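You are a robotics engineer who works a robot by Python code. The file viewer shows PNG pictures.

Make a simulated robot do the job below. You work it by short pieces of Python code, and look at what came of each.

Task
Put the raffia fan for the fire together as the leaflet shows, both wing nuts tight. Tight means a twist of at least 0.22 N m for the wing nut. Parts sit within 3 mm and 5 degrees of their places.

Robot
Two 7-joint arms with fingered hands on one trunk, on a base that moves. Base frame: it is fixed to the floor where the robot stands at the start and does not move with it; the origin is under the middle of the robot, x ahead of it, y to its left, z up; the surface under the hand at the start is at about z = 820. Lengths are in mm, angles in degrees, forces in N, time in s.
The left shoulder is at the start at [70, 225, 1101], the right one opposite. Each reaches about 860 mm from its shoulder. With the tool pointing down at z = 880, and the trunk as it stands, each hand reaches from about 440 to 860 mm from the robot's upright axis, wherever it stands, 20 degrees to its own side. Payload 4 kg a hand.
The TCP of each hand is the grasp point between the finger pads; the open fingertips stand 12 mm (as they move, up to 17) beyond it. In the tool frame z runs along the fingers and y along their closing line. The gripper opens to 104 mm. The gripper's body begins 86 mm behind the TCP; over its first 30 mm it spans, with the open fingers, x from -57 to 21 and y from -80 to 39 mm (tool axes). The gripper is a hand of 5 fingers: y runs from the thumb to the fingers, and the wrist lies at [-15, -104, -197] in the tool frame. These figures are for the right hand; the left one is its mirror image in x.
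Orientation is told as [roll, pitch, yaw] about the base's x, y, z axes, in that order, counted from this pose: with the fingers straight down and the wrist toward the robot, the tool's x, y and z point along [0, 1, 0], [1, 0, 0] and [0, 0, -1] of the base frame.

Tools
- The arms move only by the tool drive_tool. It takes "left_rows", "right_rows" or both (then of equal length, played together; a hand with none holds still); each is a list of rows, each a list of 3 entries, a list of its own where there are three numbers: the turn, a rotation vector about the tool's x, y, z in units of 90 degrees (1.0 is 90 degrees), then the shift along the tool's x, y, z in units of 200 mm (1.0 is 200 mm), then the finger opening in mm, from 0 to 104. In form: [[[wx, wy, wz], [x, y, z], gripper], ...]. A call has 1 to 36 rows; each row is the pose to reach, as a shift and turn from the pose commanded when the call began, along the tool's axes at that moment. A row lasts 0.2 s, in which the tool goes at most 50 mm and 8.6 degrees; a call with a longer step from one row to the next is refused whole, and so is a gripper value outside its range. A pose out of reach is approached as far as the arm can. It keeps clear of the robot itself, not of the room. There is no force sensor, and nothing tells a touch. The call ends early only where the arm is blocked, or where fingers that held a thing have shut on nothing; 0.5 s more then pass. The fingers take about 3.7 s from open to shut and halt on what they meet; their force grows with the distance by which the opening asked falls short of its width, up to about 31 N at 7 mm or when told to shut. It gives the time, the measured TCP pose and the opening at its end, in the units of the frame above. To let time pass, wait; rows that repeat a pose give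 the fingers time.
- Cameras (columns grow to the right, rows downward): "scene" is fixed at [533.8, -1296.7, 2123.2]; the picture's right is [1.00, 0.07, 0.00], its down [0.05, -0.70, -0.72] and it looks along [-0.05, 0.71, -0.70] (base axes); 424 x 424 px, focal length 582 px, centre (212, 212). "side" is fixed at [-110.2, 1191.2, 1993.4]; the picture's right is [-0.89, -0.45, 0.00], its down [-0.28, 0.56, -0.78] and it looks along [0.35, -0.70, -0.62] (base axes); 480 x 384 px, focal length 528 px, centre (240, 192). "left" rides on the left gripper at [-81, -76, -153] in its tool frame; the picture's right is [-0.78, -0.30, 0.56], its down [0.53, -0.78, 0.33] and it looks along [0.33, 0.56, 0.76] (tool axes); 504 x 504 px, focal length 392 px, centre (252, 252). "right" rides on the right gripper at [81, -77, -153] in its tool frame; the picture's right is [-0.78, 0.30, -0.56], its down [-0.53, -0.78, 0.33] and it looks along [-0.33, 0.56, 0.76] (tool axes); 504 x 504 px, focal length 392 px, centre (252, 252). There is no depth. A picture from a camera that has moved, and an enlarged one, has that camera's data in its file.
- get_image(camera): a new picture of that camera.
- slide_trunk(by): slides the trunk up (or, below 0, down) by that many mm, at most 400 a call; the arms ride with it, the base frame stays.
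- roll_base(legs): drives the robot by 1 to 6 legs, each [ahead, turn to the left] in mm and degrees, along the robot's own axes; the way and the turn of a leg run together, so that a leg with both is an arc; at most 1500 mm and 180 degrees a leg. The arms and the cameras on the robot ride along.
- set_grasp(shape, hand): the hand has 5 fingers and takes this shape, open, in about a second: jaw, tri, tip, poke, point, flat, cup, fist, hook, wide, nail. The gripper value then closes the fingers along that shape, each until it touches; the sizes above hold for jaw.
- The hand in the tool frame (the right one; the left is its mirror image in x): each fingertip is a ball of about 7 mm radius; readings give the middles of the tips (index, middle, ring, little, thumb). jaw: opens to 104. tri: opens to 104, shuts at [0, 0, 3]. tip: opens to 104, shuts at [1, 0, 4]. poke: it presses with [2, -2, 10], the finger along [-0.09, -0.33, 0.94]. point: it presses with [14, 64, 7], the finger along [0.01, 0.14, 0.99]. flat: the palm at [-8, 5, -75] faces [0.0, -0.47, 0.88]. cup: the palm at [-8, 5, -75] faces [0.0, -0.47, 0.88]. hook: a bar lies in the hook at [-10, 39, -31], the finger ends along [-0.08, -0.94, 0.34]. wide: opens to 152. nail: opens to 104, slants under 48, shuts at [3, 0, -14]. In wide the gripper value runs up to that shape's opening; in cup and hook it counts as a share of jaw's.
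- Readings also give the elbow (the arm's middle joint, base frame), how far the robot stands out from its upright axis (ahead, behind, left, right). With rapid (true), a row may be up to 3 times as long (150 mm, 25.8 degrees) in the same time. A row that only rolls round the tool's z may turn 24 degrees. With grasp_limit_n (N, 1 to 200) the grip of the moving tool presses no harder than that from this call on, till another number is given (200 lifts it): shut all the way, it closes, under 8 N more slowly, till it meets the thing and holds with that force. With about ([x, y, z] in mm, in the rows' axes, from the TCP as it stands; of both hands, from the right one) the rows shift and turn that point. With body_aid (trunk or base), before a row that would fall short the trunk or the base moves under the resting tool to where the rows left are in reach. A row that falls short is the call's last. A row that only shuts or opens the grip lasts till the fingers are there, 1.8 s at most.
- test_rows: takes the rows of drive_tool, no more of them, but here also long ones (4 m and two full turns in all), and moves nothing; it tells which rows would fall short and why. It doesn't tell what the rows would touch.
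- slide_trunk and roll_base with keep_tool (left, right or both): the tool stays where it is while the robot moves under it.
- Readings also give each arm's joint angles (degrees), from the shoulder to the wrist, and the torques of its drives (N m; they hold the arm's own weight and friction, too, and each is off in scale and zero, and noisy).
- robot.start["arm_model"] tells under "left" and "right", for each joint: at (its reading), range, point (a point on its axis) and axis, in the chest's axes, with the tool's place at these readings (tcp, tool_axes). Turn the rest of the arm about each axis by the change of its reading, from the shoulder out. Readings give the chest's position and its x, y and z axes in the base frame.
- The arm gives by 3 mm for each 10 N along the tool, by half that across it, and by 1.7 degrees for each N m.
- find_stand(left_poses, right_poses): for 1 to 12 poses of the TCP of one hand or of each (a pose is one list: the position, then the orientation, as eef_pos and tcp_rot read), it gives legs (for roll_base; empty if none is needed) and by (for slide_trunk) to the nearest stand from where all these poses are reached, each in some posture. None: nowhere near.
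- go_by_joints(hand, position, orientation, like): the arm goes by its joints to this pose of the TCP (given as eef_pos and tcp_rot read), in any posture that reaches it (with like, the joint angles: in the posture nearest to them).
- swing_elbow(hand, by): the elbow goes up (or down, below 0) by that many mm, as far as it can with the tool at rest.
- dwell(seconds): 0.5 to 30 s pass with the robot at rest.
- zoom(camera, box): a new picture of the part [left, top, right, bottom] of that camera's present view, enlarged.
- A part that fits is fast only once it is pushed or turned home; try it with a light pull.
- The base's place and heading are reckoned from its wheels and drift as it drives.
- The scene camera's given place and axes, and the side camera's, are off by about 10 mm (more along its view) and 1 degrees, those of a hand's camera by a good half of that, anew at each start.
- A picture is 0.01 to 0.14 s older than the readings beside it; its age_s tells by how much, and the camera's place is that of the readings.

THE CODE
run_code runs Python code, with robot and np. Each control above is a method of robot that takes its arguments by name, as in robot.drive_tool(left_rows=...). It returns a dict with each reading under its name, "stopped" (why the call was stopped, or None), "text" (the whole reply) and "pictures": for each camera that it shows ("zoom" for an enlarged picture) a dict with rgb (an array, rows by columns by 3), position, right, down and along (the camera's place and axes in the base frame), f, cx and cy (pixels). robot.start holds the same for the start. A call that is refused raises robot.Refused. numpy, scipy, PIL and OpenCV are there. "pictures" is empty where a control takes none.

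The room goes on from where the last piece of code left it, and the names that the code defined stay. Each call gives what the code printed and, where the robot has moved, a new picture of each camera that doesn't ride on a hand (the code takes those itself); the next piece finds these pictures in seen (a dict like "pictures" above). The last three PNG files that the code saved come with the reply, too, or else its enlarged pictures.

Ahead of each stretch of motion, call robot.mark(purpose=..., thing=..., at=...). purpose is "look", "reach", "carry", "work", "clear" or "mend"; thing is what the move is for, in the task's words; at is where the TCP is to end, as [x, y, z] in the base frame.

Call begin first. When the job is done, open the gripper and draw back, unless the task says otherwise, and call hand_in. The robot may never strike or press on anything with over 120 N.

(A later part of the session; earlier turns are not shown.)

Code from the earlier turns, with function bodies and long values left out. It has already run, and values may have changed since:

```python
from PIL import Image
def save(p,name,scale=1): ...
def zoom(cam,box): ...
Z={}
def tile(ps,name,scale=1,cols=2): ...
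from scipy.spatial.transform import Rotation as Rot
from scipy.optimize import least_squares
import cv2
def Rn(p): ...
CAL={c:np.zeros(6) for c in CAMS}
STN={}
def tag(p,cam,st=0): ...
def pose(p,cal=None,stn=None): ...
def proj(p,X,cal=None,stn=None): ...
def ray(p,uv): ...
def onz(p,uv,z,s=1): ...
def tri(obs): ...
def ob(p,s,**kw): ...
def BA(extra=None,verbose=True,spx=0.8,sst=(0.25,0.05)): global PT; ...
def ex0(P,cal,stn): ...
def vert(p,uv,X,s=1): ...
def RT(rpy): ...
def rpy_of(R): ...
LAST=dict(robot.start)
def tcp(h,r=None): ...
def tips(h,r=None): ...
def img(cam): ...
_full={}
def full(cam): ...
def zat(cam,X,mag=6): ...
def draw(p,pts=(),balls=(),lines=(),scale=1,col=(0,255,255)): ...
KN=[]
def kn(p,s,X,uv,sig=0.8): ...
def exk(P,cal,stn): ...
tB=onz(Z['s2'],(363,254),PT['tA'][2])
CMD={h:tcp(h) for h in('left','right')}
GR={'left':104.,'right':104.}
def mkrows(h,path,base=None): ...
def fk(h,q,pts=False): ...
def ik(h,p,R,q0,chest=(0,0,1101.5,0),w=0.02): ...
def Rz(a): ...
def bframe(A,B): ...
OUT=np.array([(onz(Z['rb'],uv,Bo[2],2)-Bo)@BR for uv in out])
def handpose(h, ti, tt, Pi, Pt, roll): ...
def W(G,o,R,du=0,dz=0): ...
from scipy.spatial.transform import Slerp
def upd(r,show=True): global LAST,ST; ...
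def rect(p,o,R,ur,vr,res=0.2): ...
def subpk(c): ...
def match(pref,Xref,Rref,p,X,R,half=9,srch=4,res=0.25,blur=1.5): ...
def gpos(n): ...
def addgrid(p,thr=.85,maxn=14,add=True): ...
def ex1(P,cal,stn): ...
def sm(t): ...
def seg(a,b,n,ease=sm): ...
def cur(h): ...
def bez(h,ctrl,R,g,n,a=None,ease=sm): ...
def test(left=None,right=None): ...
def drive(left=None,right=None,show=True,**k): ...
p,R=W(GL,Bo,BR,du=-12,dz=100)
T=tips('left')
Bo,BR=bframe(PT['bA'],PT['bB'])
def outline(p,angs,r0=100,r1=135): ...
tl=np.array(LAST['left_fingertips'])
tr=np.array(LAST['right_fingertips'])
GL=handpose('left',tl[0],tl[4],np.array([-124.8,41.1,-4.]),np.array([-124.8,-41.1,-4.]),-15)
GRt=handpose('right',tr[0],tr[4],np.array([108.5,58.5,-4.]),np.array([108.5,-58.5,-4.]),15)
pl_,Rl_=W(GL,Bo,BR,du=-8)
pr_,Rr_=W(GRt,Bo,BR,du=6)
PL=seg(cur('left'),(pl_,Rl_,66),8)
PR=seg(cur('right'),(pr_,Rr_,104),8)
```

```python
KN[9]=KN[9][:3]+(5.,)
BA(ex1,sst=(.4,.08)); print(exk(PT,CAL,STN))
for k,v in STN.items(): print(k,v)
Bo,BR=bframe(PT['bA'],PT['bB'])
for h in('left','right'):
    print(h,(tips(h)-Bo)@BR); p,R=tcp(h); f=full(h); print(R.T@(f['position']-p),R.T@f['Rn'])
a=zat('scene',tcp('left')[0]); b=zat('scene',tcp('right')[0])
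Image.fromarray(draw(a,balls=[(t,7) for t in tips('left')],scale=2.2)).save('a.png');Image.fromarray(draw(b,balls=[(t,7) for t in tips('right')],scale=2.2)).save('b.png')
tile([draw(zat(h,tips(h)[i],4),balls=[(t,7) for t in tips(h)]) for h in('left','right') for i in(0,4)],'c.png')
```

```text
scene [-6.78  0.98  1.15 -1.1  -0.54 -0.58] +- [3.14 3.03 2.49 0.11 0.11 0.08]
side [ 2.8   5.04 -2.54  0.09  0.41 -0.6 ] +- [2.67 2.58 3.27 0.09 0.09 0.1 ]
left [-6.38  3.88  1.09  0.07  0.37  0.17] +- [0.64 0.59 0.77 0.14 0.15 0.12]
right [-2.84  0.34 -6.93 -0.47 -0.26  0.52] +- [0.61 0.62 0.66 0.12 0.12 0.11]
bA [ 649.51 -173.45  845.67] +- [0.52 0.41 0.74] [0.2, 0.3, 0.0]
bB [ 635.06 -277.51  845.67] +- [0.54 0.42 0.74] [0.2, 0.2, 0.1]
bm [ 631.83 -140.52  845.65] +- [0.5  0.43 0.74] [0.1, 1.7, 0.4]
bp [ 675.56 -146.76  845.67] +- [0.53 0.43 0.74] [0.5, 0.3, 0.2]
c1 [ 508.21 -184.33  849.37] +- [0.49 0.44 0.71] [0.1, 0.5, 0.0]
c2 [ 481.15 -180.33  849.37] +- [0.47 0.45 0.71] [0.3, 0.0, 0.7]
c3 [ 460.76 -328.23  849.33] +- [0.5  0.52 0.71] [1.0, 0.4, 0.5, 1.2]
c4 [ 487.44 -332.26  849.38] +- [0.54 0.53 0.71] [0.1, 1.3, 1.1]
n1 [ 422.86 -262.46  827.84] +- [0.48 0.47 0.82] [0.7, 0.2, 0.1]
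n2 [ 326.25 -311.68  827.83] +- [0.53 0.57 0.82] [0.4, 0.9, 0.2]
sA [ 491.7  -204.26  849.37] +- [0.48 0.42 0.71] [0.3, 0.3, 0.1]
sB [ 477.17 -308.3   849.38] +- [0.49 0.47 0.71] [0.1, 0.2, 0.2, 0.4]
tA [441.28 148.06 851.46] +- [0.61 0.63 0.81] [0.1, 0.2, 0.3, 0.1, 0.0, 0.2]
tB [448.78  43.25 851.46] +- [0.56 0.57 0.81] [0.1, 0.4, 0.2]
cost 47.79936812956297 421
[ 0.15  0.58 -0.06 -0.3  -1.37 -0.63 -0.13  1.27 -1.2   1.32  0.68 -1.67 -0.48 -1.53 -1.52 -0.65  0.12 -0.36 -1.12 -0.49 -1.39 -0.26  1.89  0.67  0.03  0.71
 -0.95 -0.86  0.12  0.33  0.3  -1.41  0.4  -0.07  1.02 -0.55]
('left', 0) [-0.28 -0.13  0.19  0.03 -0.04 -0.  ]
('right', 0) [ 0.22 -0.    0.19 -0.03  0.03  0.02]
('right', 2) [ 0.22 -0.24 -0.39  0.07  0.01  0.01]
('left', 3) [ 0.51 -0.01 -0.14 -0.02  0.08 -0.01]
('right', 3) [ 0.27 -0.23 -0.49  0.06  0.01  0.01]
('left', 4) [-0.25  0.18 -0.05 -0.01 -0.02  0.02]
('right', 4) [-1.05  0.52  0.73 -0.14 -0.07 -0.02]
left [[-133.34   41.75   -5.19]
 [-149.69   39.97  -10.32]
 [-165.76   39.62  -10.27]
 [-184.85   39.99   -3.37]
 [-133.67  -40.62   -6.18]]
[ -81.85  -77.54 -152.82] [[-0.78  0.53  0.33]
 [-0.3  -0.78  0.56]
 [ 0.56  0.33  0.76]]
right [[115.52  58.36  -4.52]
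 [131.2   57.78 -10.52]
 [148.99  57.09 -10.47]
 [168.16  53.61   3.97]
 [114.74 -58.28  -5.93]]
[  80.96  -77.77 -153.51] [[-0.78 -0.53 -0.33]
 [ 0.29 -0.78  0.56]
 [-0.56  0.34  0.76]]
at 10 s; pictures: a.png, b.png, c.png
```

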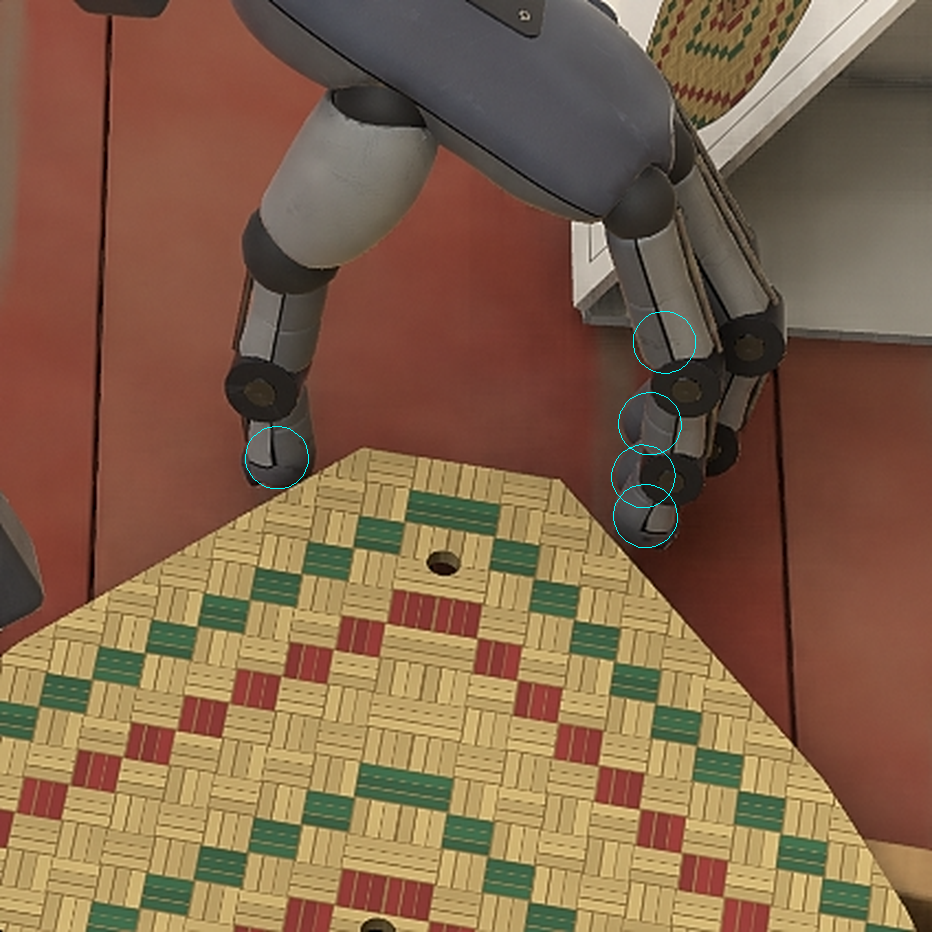

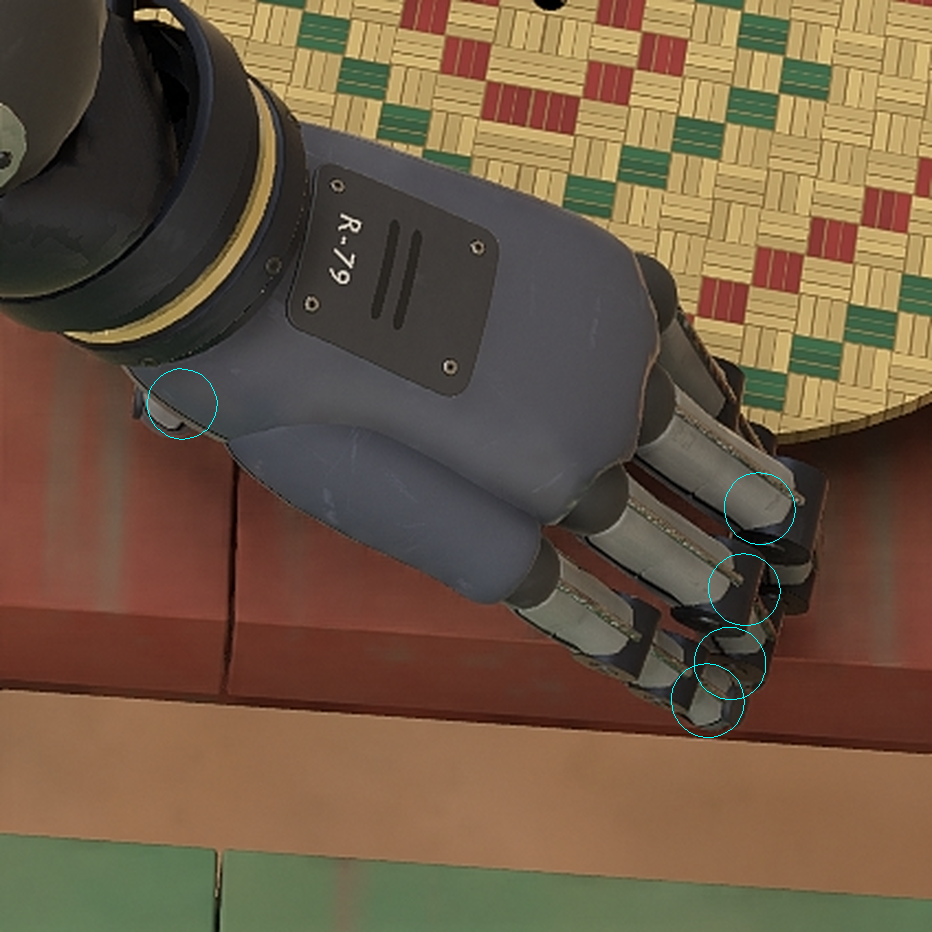

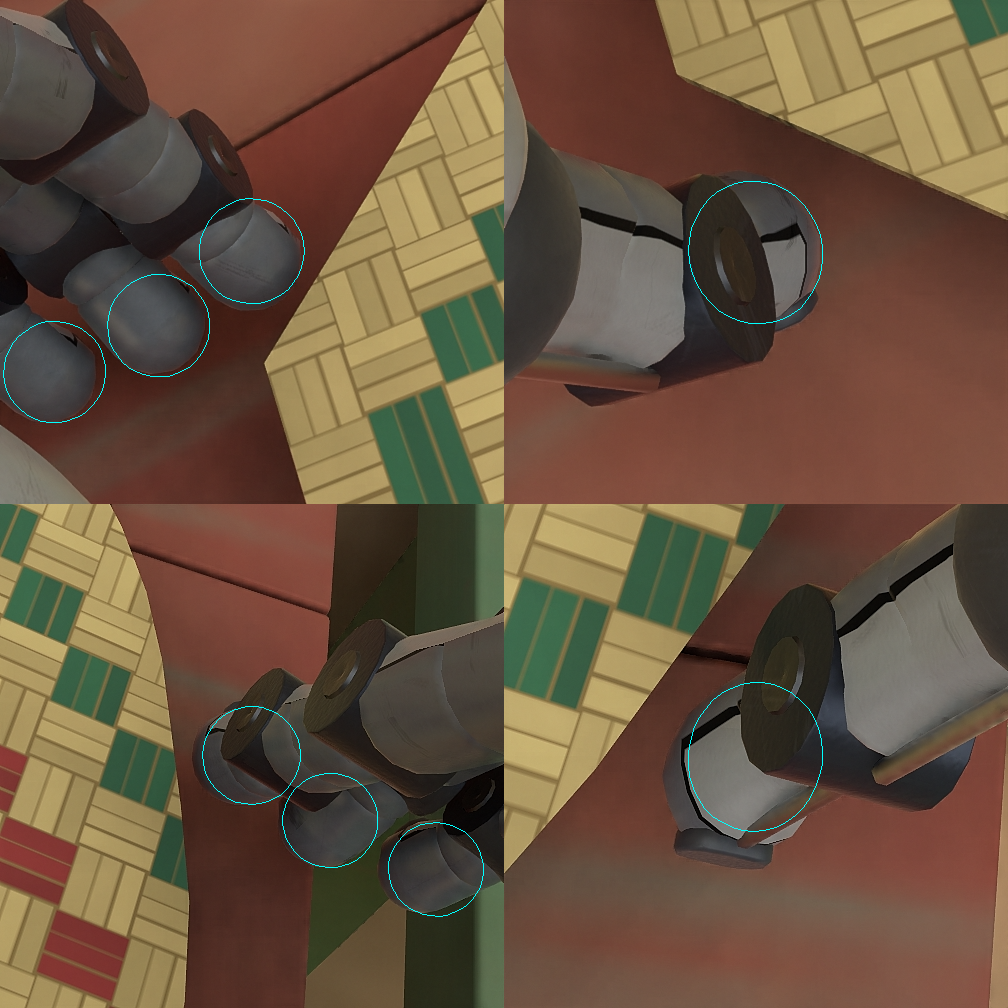

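```python
def rel(h,d,n,g=None,R=None,a=None):
    a=a or cur(h); return seg(a,(a[0]+np.array(d,float),a[1] if R is None else R,a[2] if g is None else g),n)
before=dict(LAST)
PL=rel('left',BR@[12.3,-.3,0],6); PR=rel('right',BR@[-9.5,0,0],6)
robot.mark(purpose='reach',thing='fan blade',at=list(map(float,PR[-1][0])))
r=drive(PL,PR)
def jac(h,q):
    p0,R0_=fk(h,q); J=np.zeros((6,7))
    for i in range(7):
        d=np.array(q,float); d[i]+=.01; p,R=fk(h,d); J[:3,i]=(p-p0)/1000/np.radians(.01); J[3:,i]=Rot.from_matrix(R@R0_.T).as_rotvec()/np.radians(.01)
    return J
def force(h,a,b):
    J=jac(h,b[h+'_joint angles']); return np.linalg.lstsq(J[:3].T,np.array(b[h+'_joint torques'])-a[h+'_joint torques'],rcond=None)[0]
for h in('left','right'):
    print(h,np.array(r[h+'_fingertips'])-before[h+'_fingertips'],(tips(h)[[0,4]]-Bo)@BR,'F',force(h,before,r))
tile([zat(h,tips(h)[i],4) for h in('left','right') for i in(0,4)],'c.png')
Image.fromarray(draw(zat('scene',Bo,3.5),pts=[PT['bA'],PT['bB']],scale=2.2)).save('a.png')
```

```text
t 11.6 stopped None chest [0.4, -0.3, 1211.7] ST 5
left [651.6, -153.6, 842.8] [-14.9, 0.1, -4.4] gap 60.5 err [-0.63 -0.11 -0.78] [ 0.11  0.09 -0.02] q [ 68.  -7. -86.  49.  41. -49.  70.]
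right [619.2, -385.4, 842.7] [14.8, -0.1, -11.1] gap 104.1 err [-0.15 -0.87 -0.21] [-0.22 -0.06 -0.27] q [ 40.  57. -48.  81.  59. -44.  35.]
left [[ 1.4 -1.7  0.5]
 [ 0.1 -1.6  0.2]
 [ 0.2 -4.4  0.4]
 [-1.3 -5.3 -0.4]
 [ 1.4  8.5  0.4]] [[-121.89   38.4    -5.71]
 [-122.73  -33.79   -6.47]] F [ 1.3  -3.14  0.04]
right [[-1.3  0.  -0.4]
 [ 0.   0.   0. ]
 [ 0.   0.   0. ]
 [ 0.   0.   0. ]
 [-1.3 -0.9 -0.4]] [[107.07  57.63  -3.86]
 [106.25 -59.91  -5.48]] F [-2.65  1.8   2.49]
at 12 s; pictures: scene, side, c.png, a.png
```

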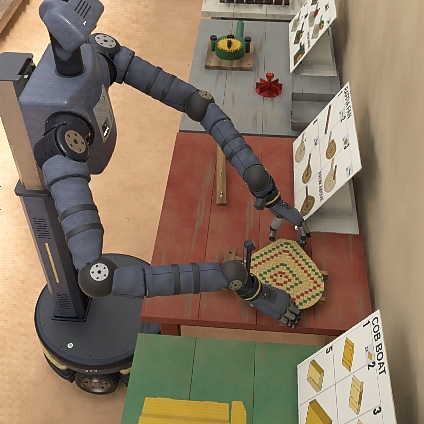

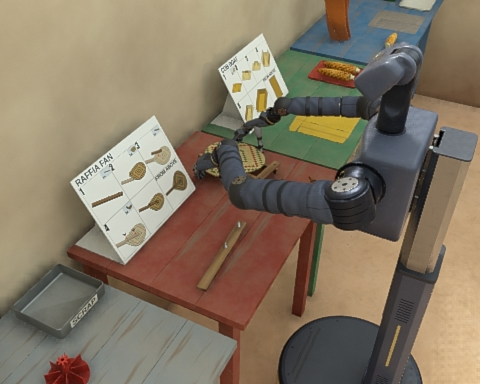

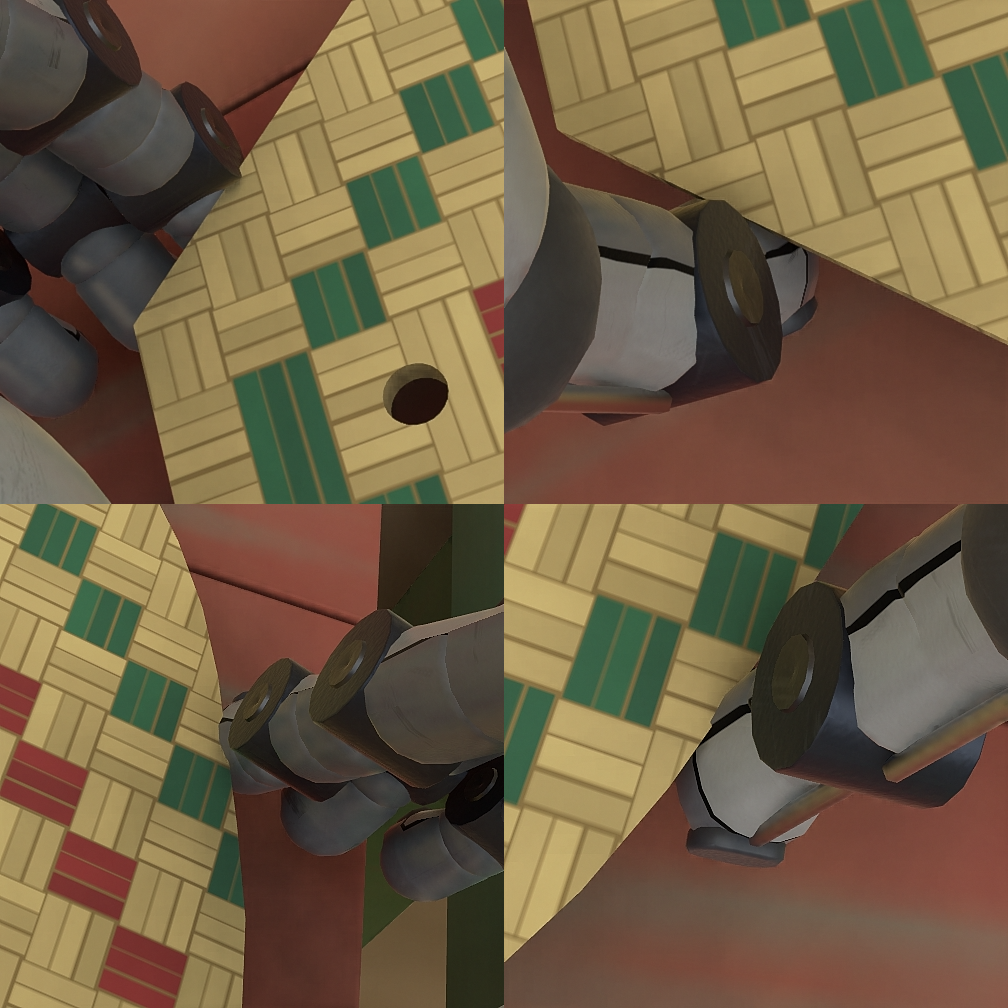

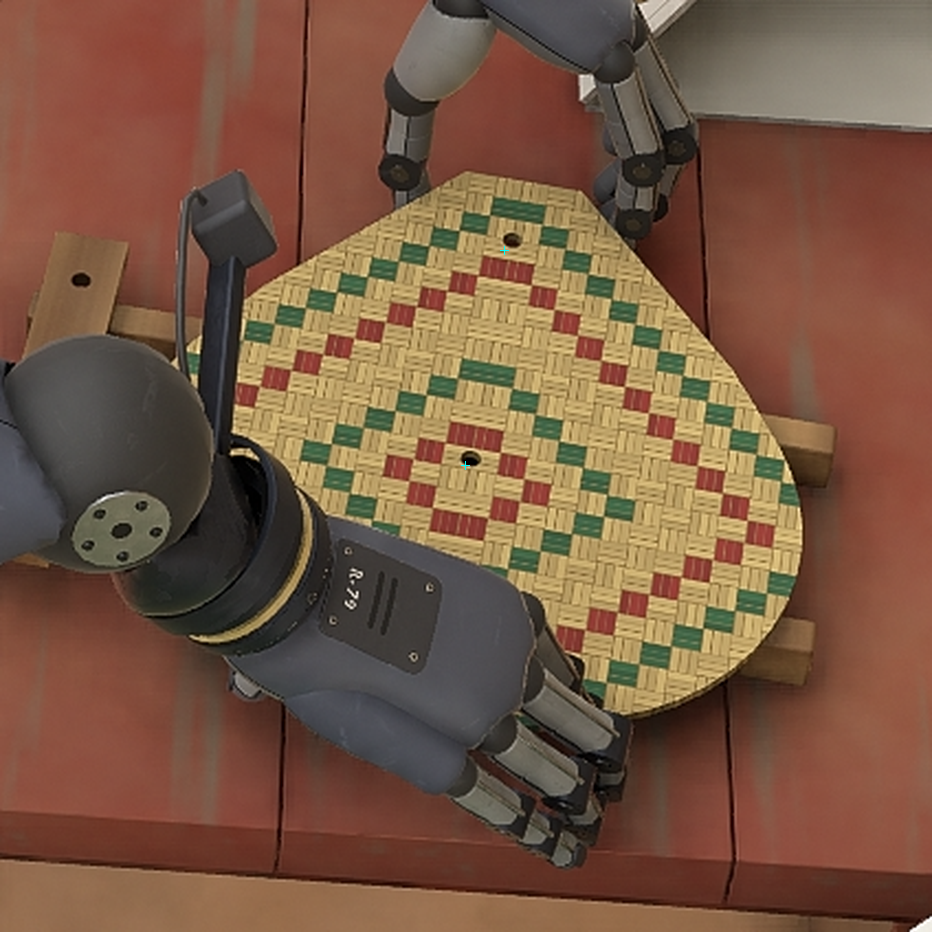

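```python
REF=dict(Z['rb']); _o,_R=pose(Z['rb']); CAL['fix']=np.zeros(6); REF.update(cam='fix',position=_o,Rn=_R)
Bo0,BR0=Bo.copy(),BR.copy()
GUV=[(u,v) for u in range(-120,101,20) for v in range(-100,101,20) if cv2.pointPolygonTest(OUT[:,:2].astype(np.float32),(u,v),True)>13]
def bmatch(p,o,R,srch,thr=.85):
    got=[]
    for u,v in GUV:
        m=match(REF,Bo0+BR0@[u,v,0],BR0,p,o+R@[u,v,0],R,srch=srch,res=.33,blur=1.2)
        if m and m[1]>thr: got.append(([u,v,0],m[0]))
    return got
def bsolve(M,o,R):
    def res(x):
        Rx=Rot.from_rotvec(x[3:6],degrees=True).as_matrix()@R; ox=o+x[:3]; r=[]
        for k,(p,g) in enumerate(M):
            d=x[6+6*k:12+6*k]; hand=p['cam'] in('left','right')
            X=ox+np.array([a for a,b in g])@Rx.T
            r.append(((proj(p,X,CAL,{(p['cam'],p['st']):d})-np.array([b for a,b in g]))/.4).ravel())
            r.append(d/(np.array([.45]*3+[.09]*3) if hand else np.array([.25]*3+[.002]*3)))
        return np.concatenate(r)
    S=least_squares(res,np.zeros(6+6*len(M)),loss='soft_l1',f_scale=2)
    return o+S.x[:3],Rot.from_rotvec(S.x[3:6],degrees=True).as_matrix()@R,S
def bpose(o,R,srch=8,cams=('left','right','scene','side')):
    ps=[full(c) if c in('left','right') else zat(c,o,4) for c in cams]
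    for s in(srch,2.5):
        M=[(p,bmatch(p,o,R,s)) for p in ps]; M=[m for m in M if len(m[1])>3]
        o,R,S=bsolve(M,o,R)
    print([(p['cam'],len(g)) for p,g in M],'rms',np.sqrt(np.mean(S.fun**2)).round(2),S.x[6:].reshape(-1,6))
    print('holeB',o,'holeA',o+R@[-105,0,0],'normal tilt deg',np.degrees(R[:2,2]))
    for h in('left','right'): print(h,((tips(h)[[0,4]]-o)@R).ravel())
    return o,R
bo,bR=bpose(Bo,BR)
```

```text
[('left', 31), ('right', 43), ('scene', 59), ('side', 23)] rms 0.47 [[ 0.62  0.85  1.06 -0.    0.03 -0.16]
 [-0.34 -0.   -0.53 -0.05  0.04 -0.18]
 [ 0.3  -0.09 -0.26  0.    0.   -0.  ]
 [ 0.1   0.01 -0.03  0.    0.   -0.  ]]
holeB [ 636.86 -276.95  849.19] holeA [ 652.38 -173.14  852.25] normal tilt deg [-0.19 -1.66]
left [-121.14   35.44  -12.74 -121.2   -36.75  -13.57]
right [107.46  57.06  -4.19 107.91 -60.48  -5.9 ]
at 12 s; pictures: 081_zoom.png, 083_zoom.png
```

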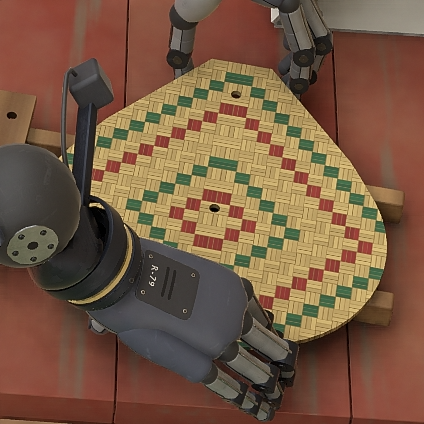

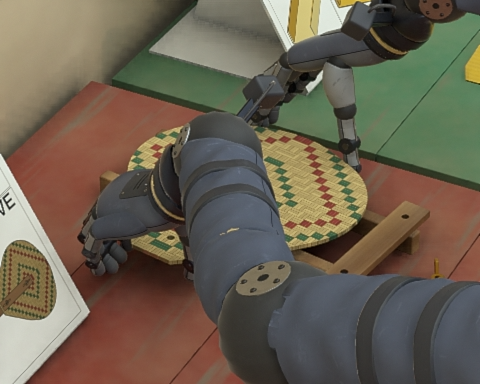

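```python
def carry(o0,R0_,o1,R1,n,ctrl=(),sq=0):
    P=bez(None,list(ctrl)+[o1],R1,0,n,a=(o0,R0_,0)); out={}
    for h,s in(('left',1),('right',-1)):
        p,R=CMD[h]; lp=R0_.T@(p-o0); lR=R0_.T@R
        out[h]=[(o+Rk@(lp+[s*sq/2*min(1,(k+1)/3),0,0]),Rk@lR,GR[h]) for k,(o,Rk,_) in enumerate(P)]
    return out
o1=np.array([bo[0]-3,bo[1]+2,880.]); _,R1=bframe(bo,bo+bR[:,0])
C=carry(bo,bR,o1,R1,7,sq=1.5)
Ho,HR=bframe(PT['tA'],PT['tB'])
C2=carry(bo,bR,Ho+[0,0,15],HR,20,ctrl=[[630,-270,895],[450,40,895]])
if test(**C2):
    robot.mark(purpose='carry',thing='fan blade',at=list(map(float,C2['right'][-1][0])))
    r=drive(**C)
    for h in('left','right'): print(h,(np.array(r[h+'_fingertips'])-before[h+'_fingertips'])[[0,4]].ravel())
    bo,bR=bpose(o1,R1); print(o1)
    tile([zat(h,tips(h)[i],4) for h in('left','right') for i in(0,4)],'c.png')
```

```text
every row is in reach
t 13.5 stopped None chest [0.3, -0.3, 1211.7] ST 6
left [648.8, -153.1, 871.9] [-16.5, 0.3, -4.1] gap 54.4 err [-0.29 -0.65  1.13] [0.19 0.22 0.29] q [ 69.  -4. -84.  55.  42. -52.  71.]
right [615.1, -382.6, 876.3] [13.5, -0.3, -11.0] gap 91.4 err [-1.35 -0.68 -0.61] [ 0.13 -0.21 -0.17] q [ 42.  59. -47.  86.  57. -49.  38.]
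left [ 0.  -4.1  0.8  1.3  6.9 -0.6]
right [ 0.2 -4.4  1.5  0.5  1.3 -2.2]
[('left', 30), ('right', 40), ('scene', 56), ('side', 26)] rms 0.37 [[-0.23  0.84 -0.37  0.05  0.06  0.34]
 [-0.77  0.22 -0.54 -0.06 -0.02  0.11]
 [ 0.13  0.46 -0.08 -0.    0.   -0.  ]
 [-0.15 -0.21  0.    0.   -0.   -0.  ]]
holeB [ 629.46 -271.09  883.58] holeA [ 647.99 -167.82  887.64] normal tilt deg [ 2.21 -2.64]
left [-115.79   35.95  -17.23 -115.07  -35.51  -20.28]
right [106.26  59.76  -2.76 110.92 -51.1   -5.89]
[ 633.86 -274.95  880.  ]
at 16 s; pictures: scene, side, c.png
```

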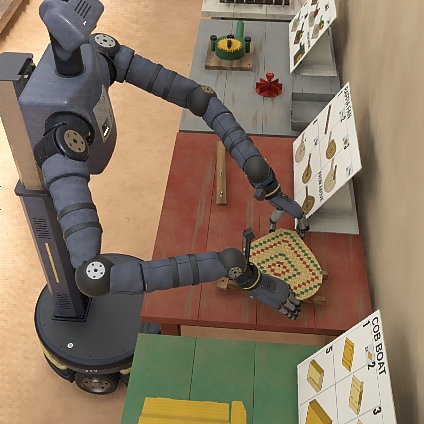

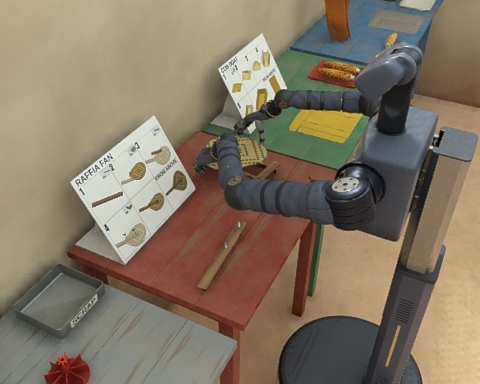

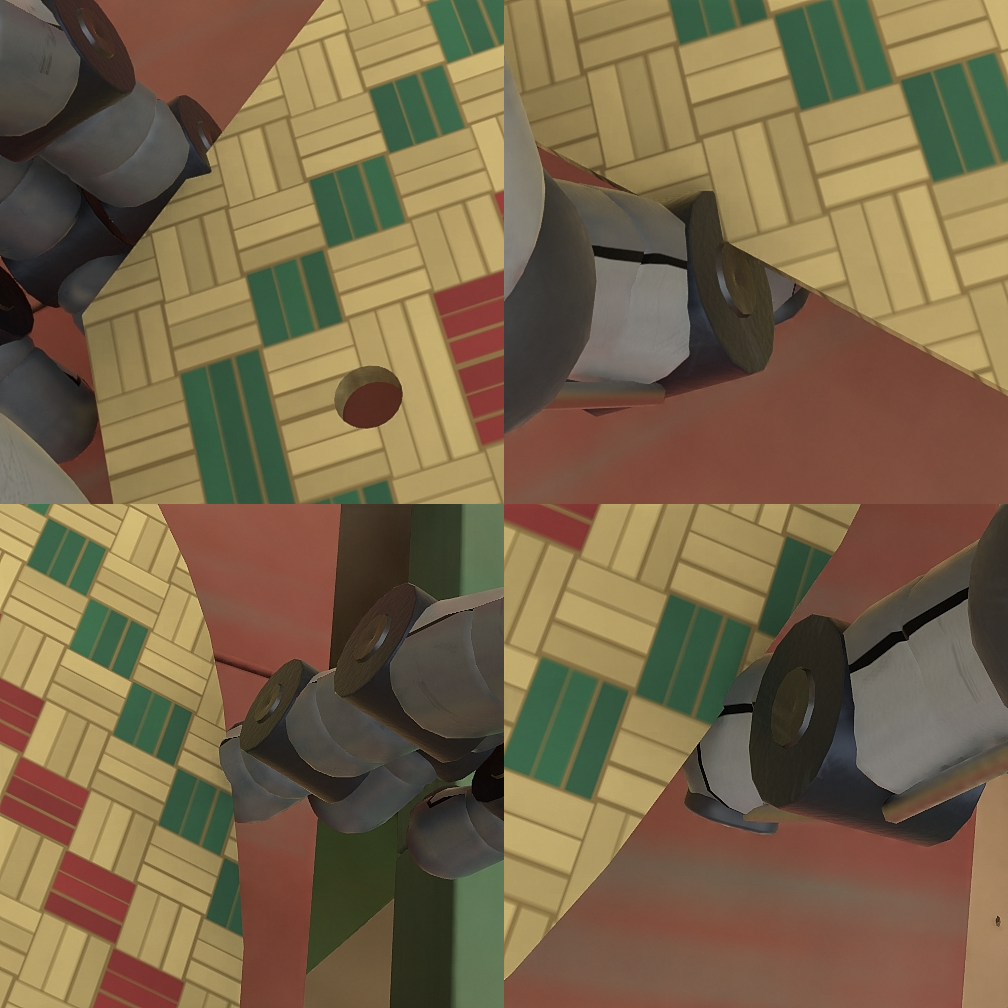

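```python
g=robot.get_image(camera='right'); print({k:v for k,v in g.items() if k!='pictures'})
print(r['text'])
_full.clear()
bo,bR=bpose(bo,bR,srch=4)
print(robot.test_rows(left_rows=[[[0,0,0],[0,0,0],66]],right_rows=[[[0,0,0],[0,0,0],104]])['text'])
print(tips('left'),tips('right'))
tile([full('left'),full('right')],'a.png',1.6); save(zat('scene',bo,3.5),'b.png',2.2); save(zat('side',bo,4),'c.png',2.2)
```

```text
{'stopped': None, 'text': 'taken', 'taken': ''}
t: 13.5
left_eef_pos: [648.8, -153.1, 871.9]
left_tcp_rot: [-16.5, 0.3, -4.1]
left_finger_gap: 54.4
left_shape: jaw
left_fingertips: [[-6.0, 36.4, 4.4], [11.2, 33.4, 3.8], [27.2, 28.8, -0.9], [42.4, 31.7, -12.6], [0.6, -34.8, 2.6]]
left_joint angles: [69.2, -4.3, -84.3, 54.6, 42.1, -52.2, 71.0]
left_joint torques: [19.89, -5.07, 5.45, 3.21, -0.01, 1.27, 0.13]
left_elbow: [379.5, 181.6, 1097.8]
right_eef_pos: [615.1, -382.6, 876.3]
right_tcp_rot: [13.5, -0.3, -11.0]
right_finger_gap: 91.4
right_shape: jaw
right_fingertips: [[6.3, 53.9, 4.2], [-10.6, 58.6, 4.5], [-27.8, 58.9, -0.1], [-42.8, 56.5, -19.0], [0.7, -56.9, 0.4]]
right_joint angles: [41.6, 59.2, -46.8, 86.1, 57.4, -49.4, 37.8]
right_joint torques: [12.8, 5.94, 6.72, 4.1, 0.38, 1.28, 0.06]
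right_elbow: [201.1, -502.8, 1081.9]
left joints allow a turn about the tool's z of: [30.0, -30.0]
right joints allow a turn about the tool's z of: [130.0, -90.0]
trunk travel left (down, up): [-706.0, 234.0]
robot x, y, heading: [0.6, -3.5, 0.1]
stands out: [718.0, 270.0, 308.0, 575.0]
chest position: [0.3, -0.3, 1211.7]
chest axes: [[1.0, 0.0, -0.0003], [0.0, 1.0, 0.0003], [0.0003, -0.0003, 1.0]]
[('left', 30), ('right', 40), ('scene', 57), ('side', 26)] rms 0.22 [[-0.07  0.46 -0.25 -0.02  0.02  0.06]
 [-0.55 -0.16 -0.56 -0.04 -0.01  0.03]
 [ 0.1   0.34 -0.07 -0.    0.    0.  ]
 [-0.05 -0.08  0.    0.   -0.   -0.  ]]
holeB [ 629.4  -270.84  883.93] holeA [ 648.25 -167.62  887.84] normal tilt deg [ 2.1  -2.55]
left [-115.68   35.67  -17.5  -114.74  -35.79  -20.39]
right [106.31  60.21  -3.36 111.31 -50.65  -6.25]
every row is in reach
left fingertips at the last pose, as now bent (base frame): [[684.0, -162.0, 868.0], [682.0, -146.0, 864.0], [680.0, -129.0, 863.0], [684.0, -110.0, 870.0], [614.0, -150.0, 868.0]]
right fingertips at the last pose, as now bent (base frame): [[667.0, -384.0, 873.0], [673.0, -403.0, 871.0], [669.0, -420.0, 871.0], [664.0, -438.0, 886.0], [562.0, -370.0, 876.0]]
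[[ 684.59 -162.69  869.19]
 [ 682.77 -145.85  864.9 ]
 [ 679.37 -128.89  864.89]
 [ 683.58 -111.25  871.77]
 [ 614.06 -150.77  869.42]] [[ 669.38 -385.91  873.97]
 [ 670.89 -402.87  869.76]
 [ 667.79 -420.4   870.22]
 [ 661.73 -438.58  885.08]
 [ 559.4  -370.98  875.78]]
at 22 s; pictures: scene, side, a.png, b.png, c.png
```

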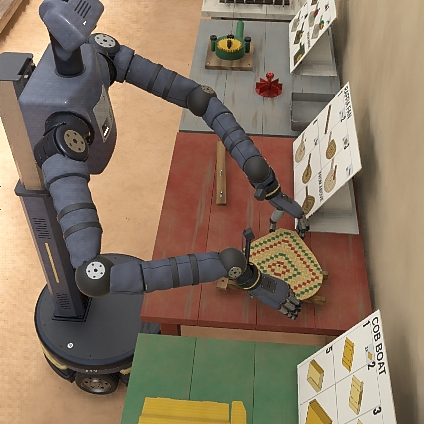

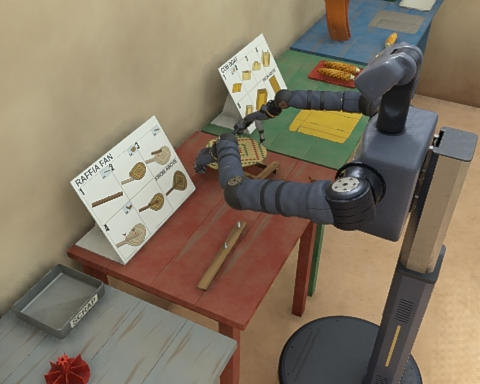

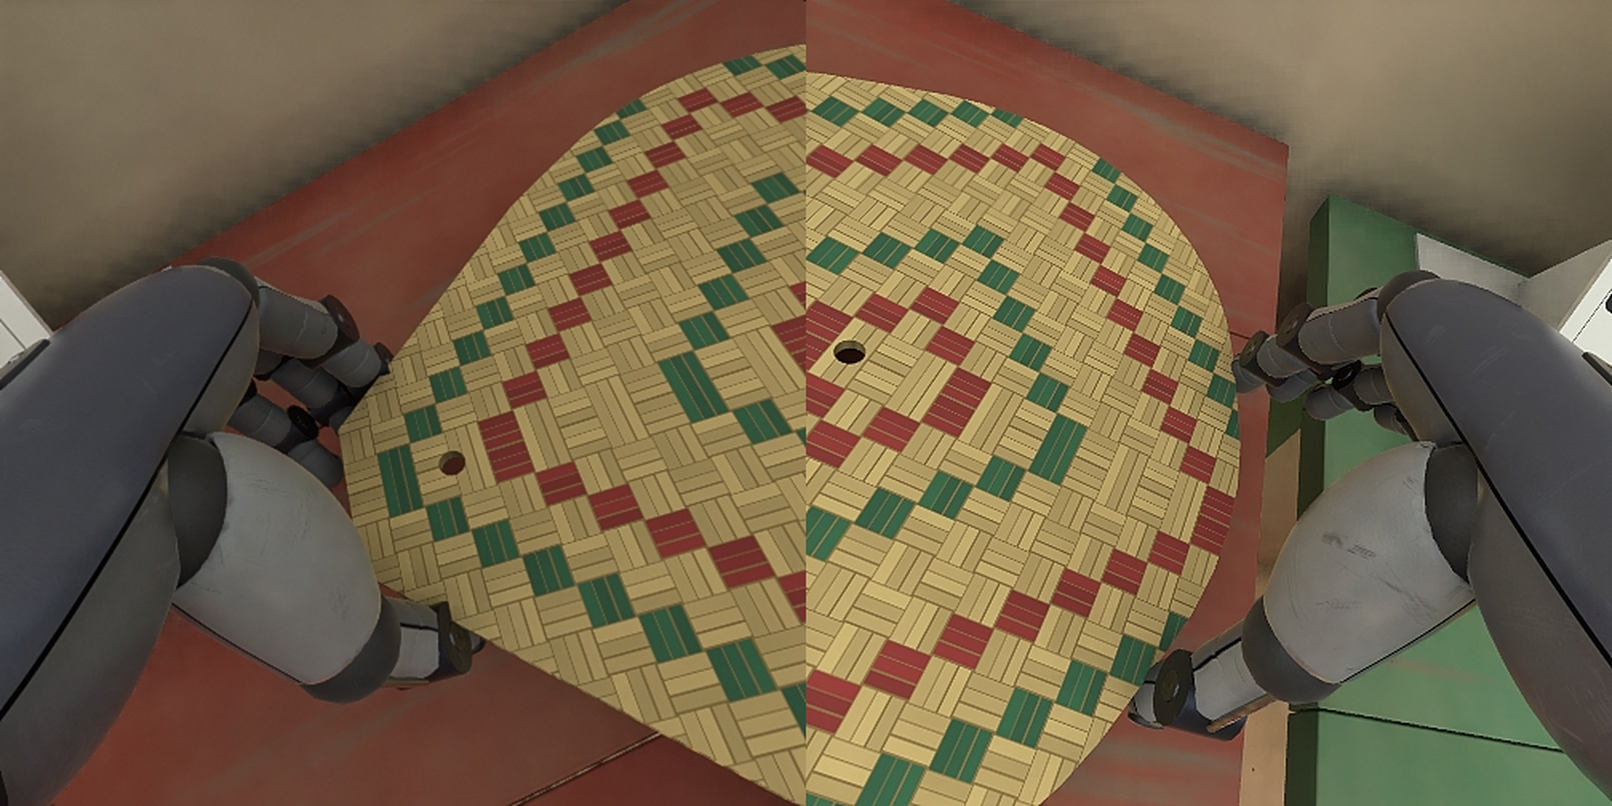

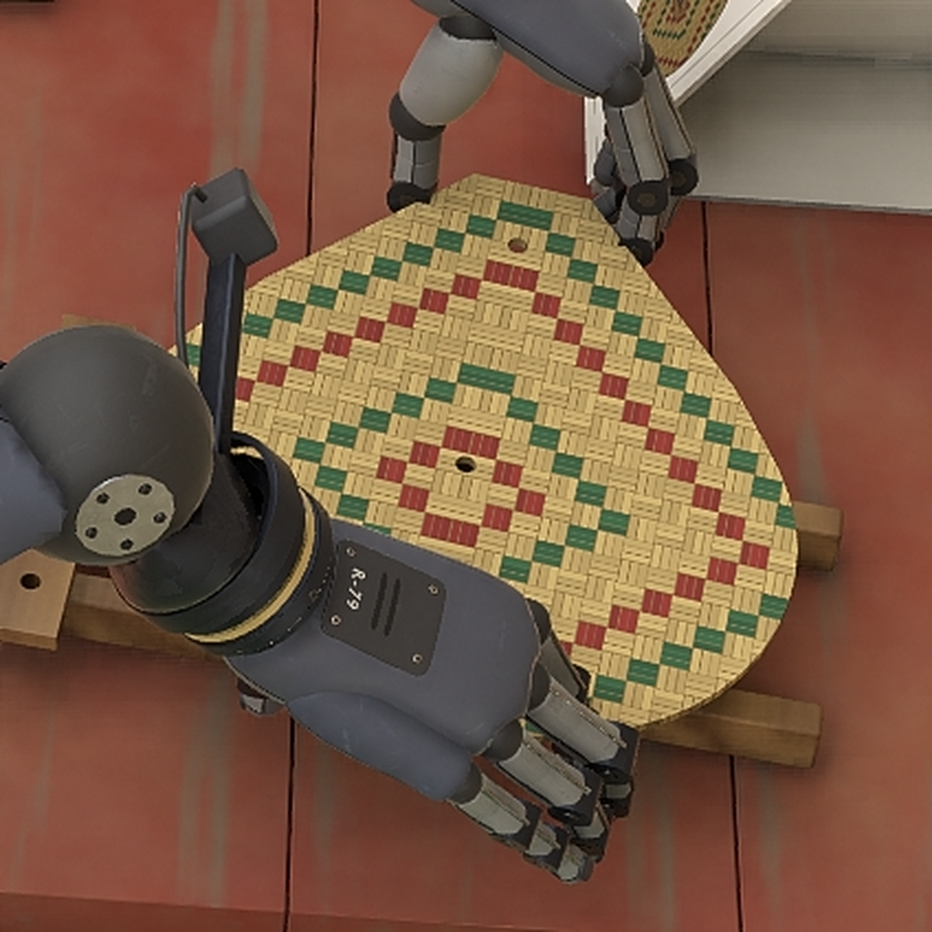

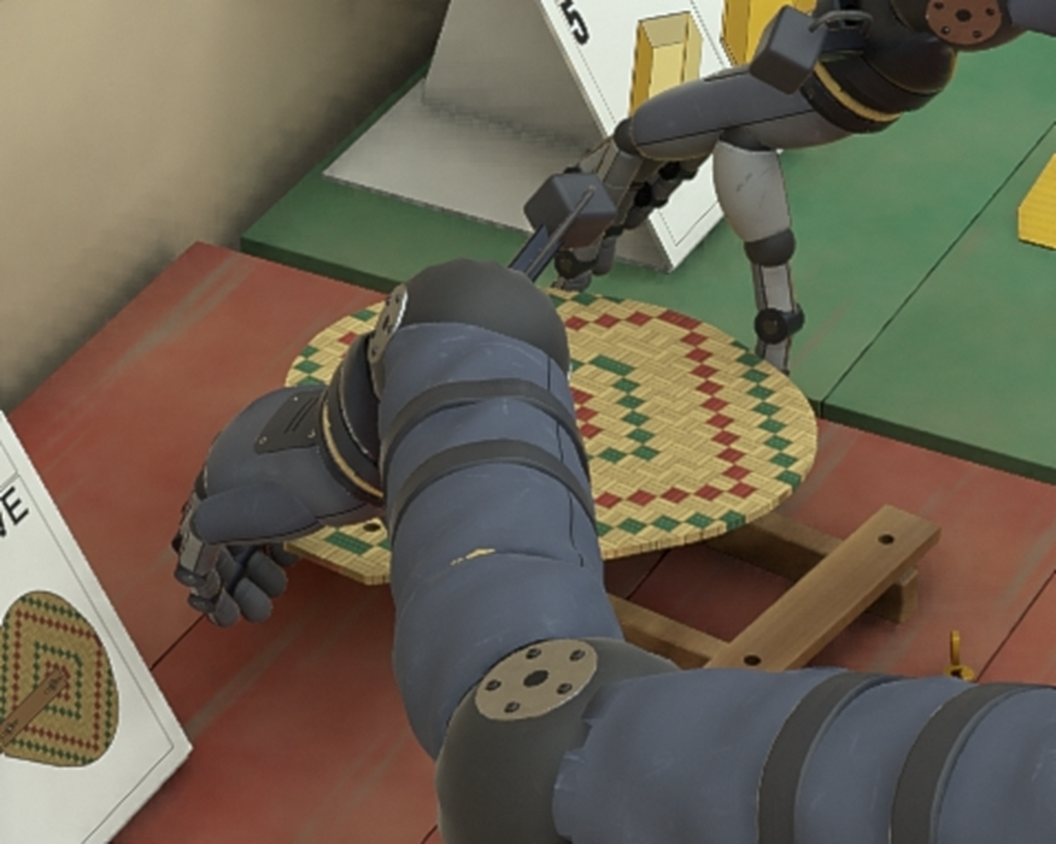

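```python
o1=Ho+[0,0,13]
C=carry(bo,bR,o1,HR,22,ctrl=[[600,-235,900],[452,38,905]])
robot.mark(purpose='carry',thing='fan blade',at=list(map(float,C['right'][-1][0])))
r=drive(**C)
print(r['left_fingertips'],r['right_fingertips'])
tile([full('left'),full('right')],'a.png',1.6)
Image.fromarray(draw(zat('scene',o1,3.5),pts=[PT['tA']+[0,0,13],PT['tB']+[0,0,13]],scale=2.2)).save('b.png')
bo,bR=bpose(o1,HR); print(PT['tB'],PT['tA']); print((tips('left')-bo)@bR)
```

```text
t 27.3 stopped None chest [0.2, 0.0, 1211.4] ST 7
left [441.2, 163.6, 846.6] [-19.4, -1.9, 10.1] gap 54.8 err [ 2.07  1.3  -0.18] [-0.4   0.26  0.03] q [ 52.  61. -89. 130.  12. -60. 105.]
right [466.1, -68.6, 861.5] [11.1, -2.7, 3.8] gap 90.7 err [ 2.03 -0.88 -0.42] [-0.12 -0.04  0.18] q [ 35.  37. -61. 123.  17. -77.  69.]
[[-5.9, 37.3, 4.3], [11.2, 33.4, 3.8], [27.2, 28.8, -0.9], [42.4, 31.7, -12.6], [0.6, -34.8, 2.6]] [[6.3, 52.8, 5.3], [-10.6, 58.6, 4.5], [-27.8, 58.9, -0.1], [-42.8, 56.5, -19.0], [1.5, -55.8, 1.2]]
[('left', 31), ('right', 40), ('scene', 40), ('side', 41)] rms 0.3 [[-0.09  0.74  0.51 -0.07 -0.01  0.08]
 [-0.78 -0.23 -0.57 -0.03 -0.02  0.13]
 [ 0.14  0.23 -0.   -0.    0.   -0.  ]
 [ 0.06 -0.39 -0.04  0.    0.   -0.  ]]
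holeB [448.56  43.71 864.66] holeA [441.16 148.44 864.73] normal tilt deg [ 0.52 -0.  ]
left [-117.09   39.16  -18.64 -116.14  -33.15  -22.25]
right [106.29  62.57  -4.01 111.33 -46.05  -7.02]
[448.78  43.25 851.46] [441.28 148.06 851.46]
[[-117.09   39.16  -18.64]
 [-132.89   33.79  -24.04]
 [-148.97   27.5   -25.14]
 [-167.38   28.21  -19.07]
 [-116.14  -33.15  -22.25]]
at 29 s; pictures: scene, side, a.png, b.png
```

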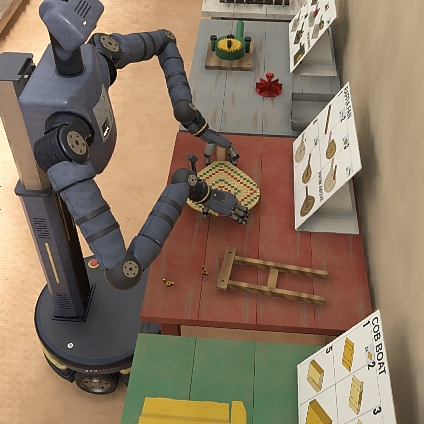

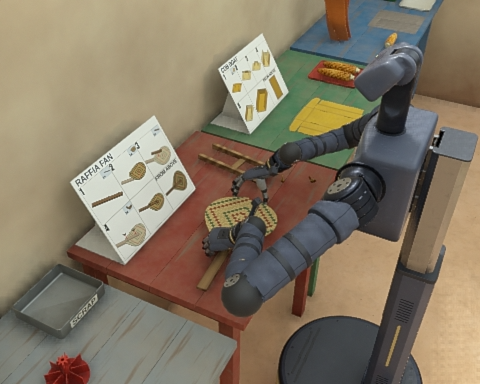

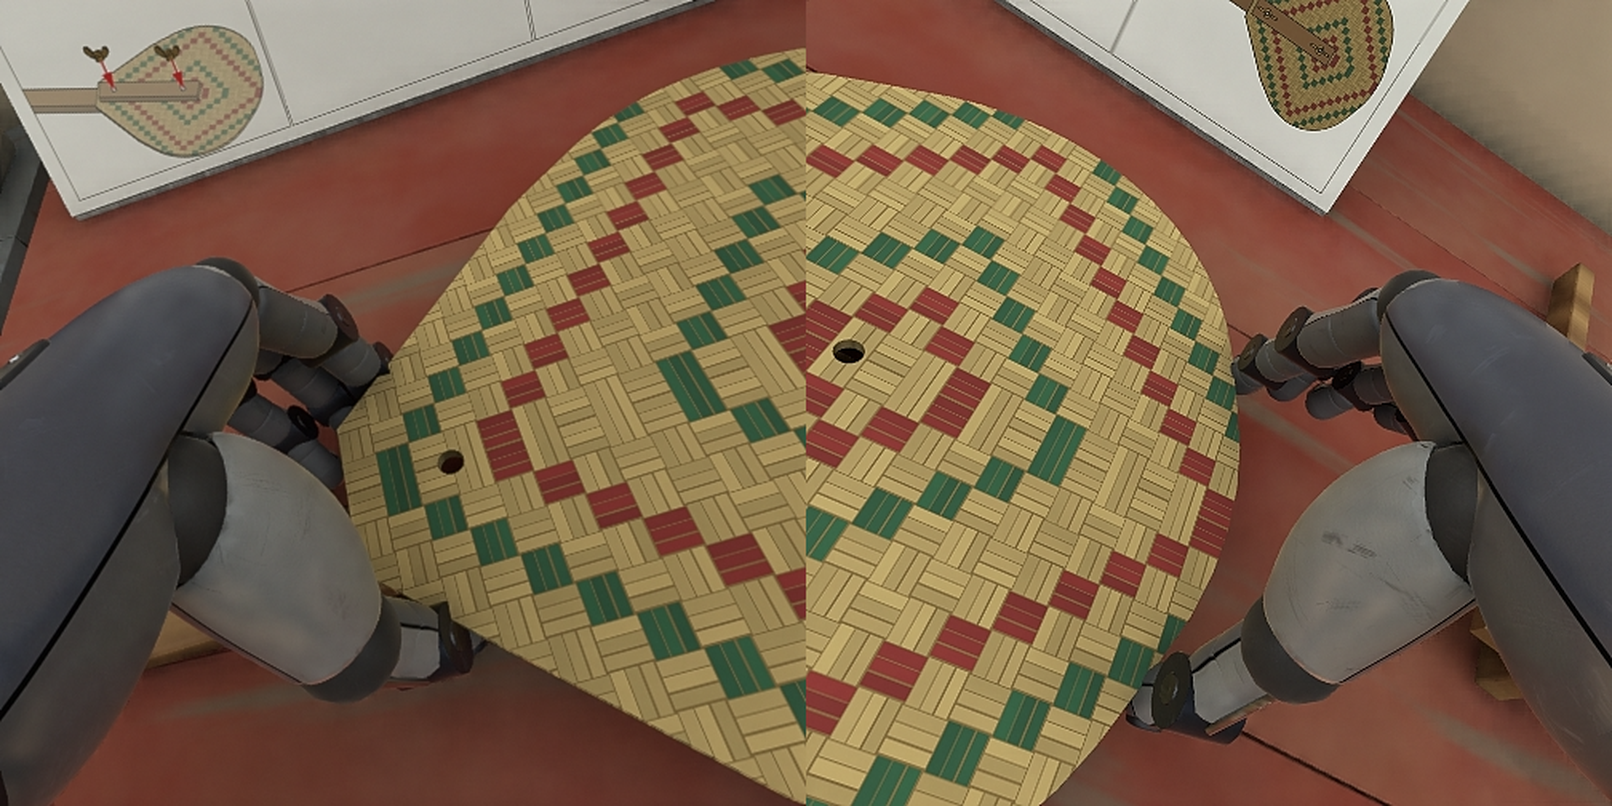

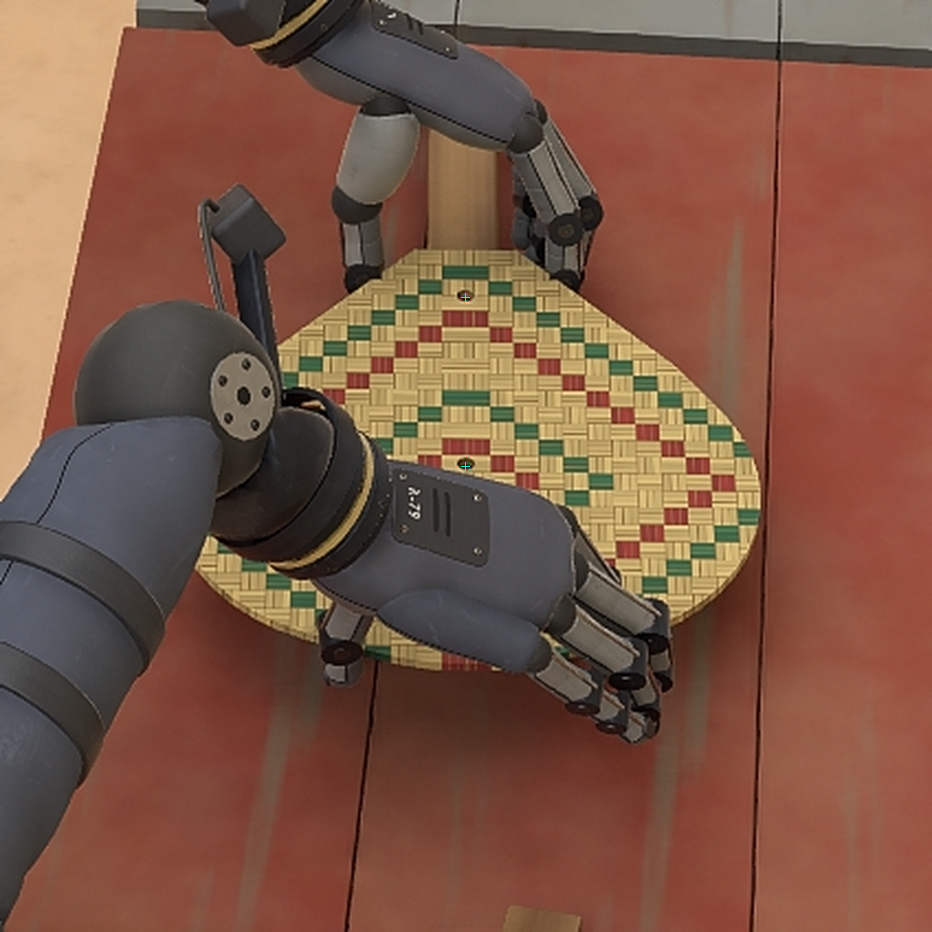

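```python
o1=np.array([Ho[0],Ho[1],849.5]); R1=HR@Rot.from_euler('y',1.2,degrees=True).as_matrix()
print(o1+R1@[-105,0,0])
C=carry(bo,bR,o1,R1,8,ctrl=[[Ho[0],Ho[1],860]])
robot.mark(purpose='carry',thing='fan blade',at=list(map(float,C['right'][-1][0])))
r=drive(**C)
A=o1+R1@[-105,0,0]
tile([zat('left',A),zat('right',o1),zat('scene',(A+o1)/2),zat('side',(A+o1)/2)],'a.png',1.4)
bo,bR=bpose(o1,R1)
```

```text
[441.28 147.96 851.7 ]
t 31.3 stopped None chest [0.1, 0.1, 1211.4] ST 8
left [438.6, 164.0, 835.5] [-18.1, -3.2, 10.2] gap 54.8 err [-0.78  1.81  1.48] [-0.08 -0.36  0.14] q [ 50.  59. -90. 128.   9. -62. 105.]
right [464.1, -69.5, 845.1] [12.3, -3.0, 3.6] gap 90.8 err [-0.29 -1.41  0.54] [-0.1   0.17 -0.  ] q [ 33.  38. -62. 121.  15. -73.  71.]
[('left', 30), ('right', 40), ('scene', 42), ('side', 38)] rms 0.29 [[-0.27  0.73 -0.27  0.04 -0.06 -0.15]
 [-0.18 -0.28 -0.59  0.08 -0.06 -0.07]
 [ 0.23  0.37  0.01 -0.    0.    0.  ]
 [ 0.   -0.09 -0.03  0.    0.   -0.  ]]
holeB [449.38  43.01 850.31] holeA [441.44 147.68 852.98] normal tilt deg [-0.27 -1.48]
left [-117.94   36.16  -18.23 -117.15  -36.14  -22.16]
right [106.83  59.15  -3.95 111.06 -49.53  -5.82]
at 33 s; pictures: scene, side, a.png
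```

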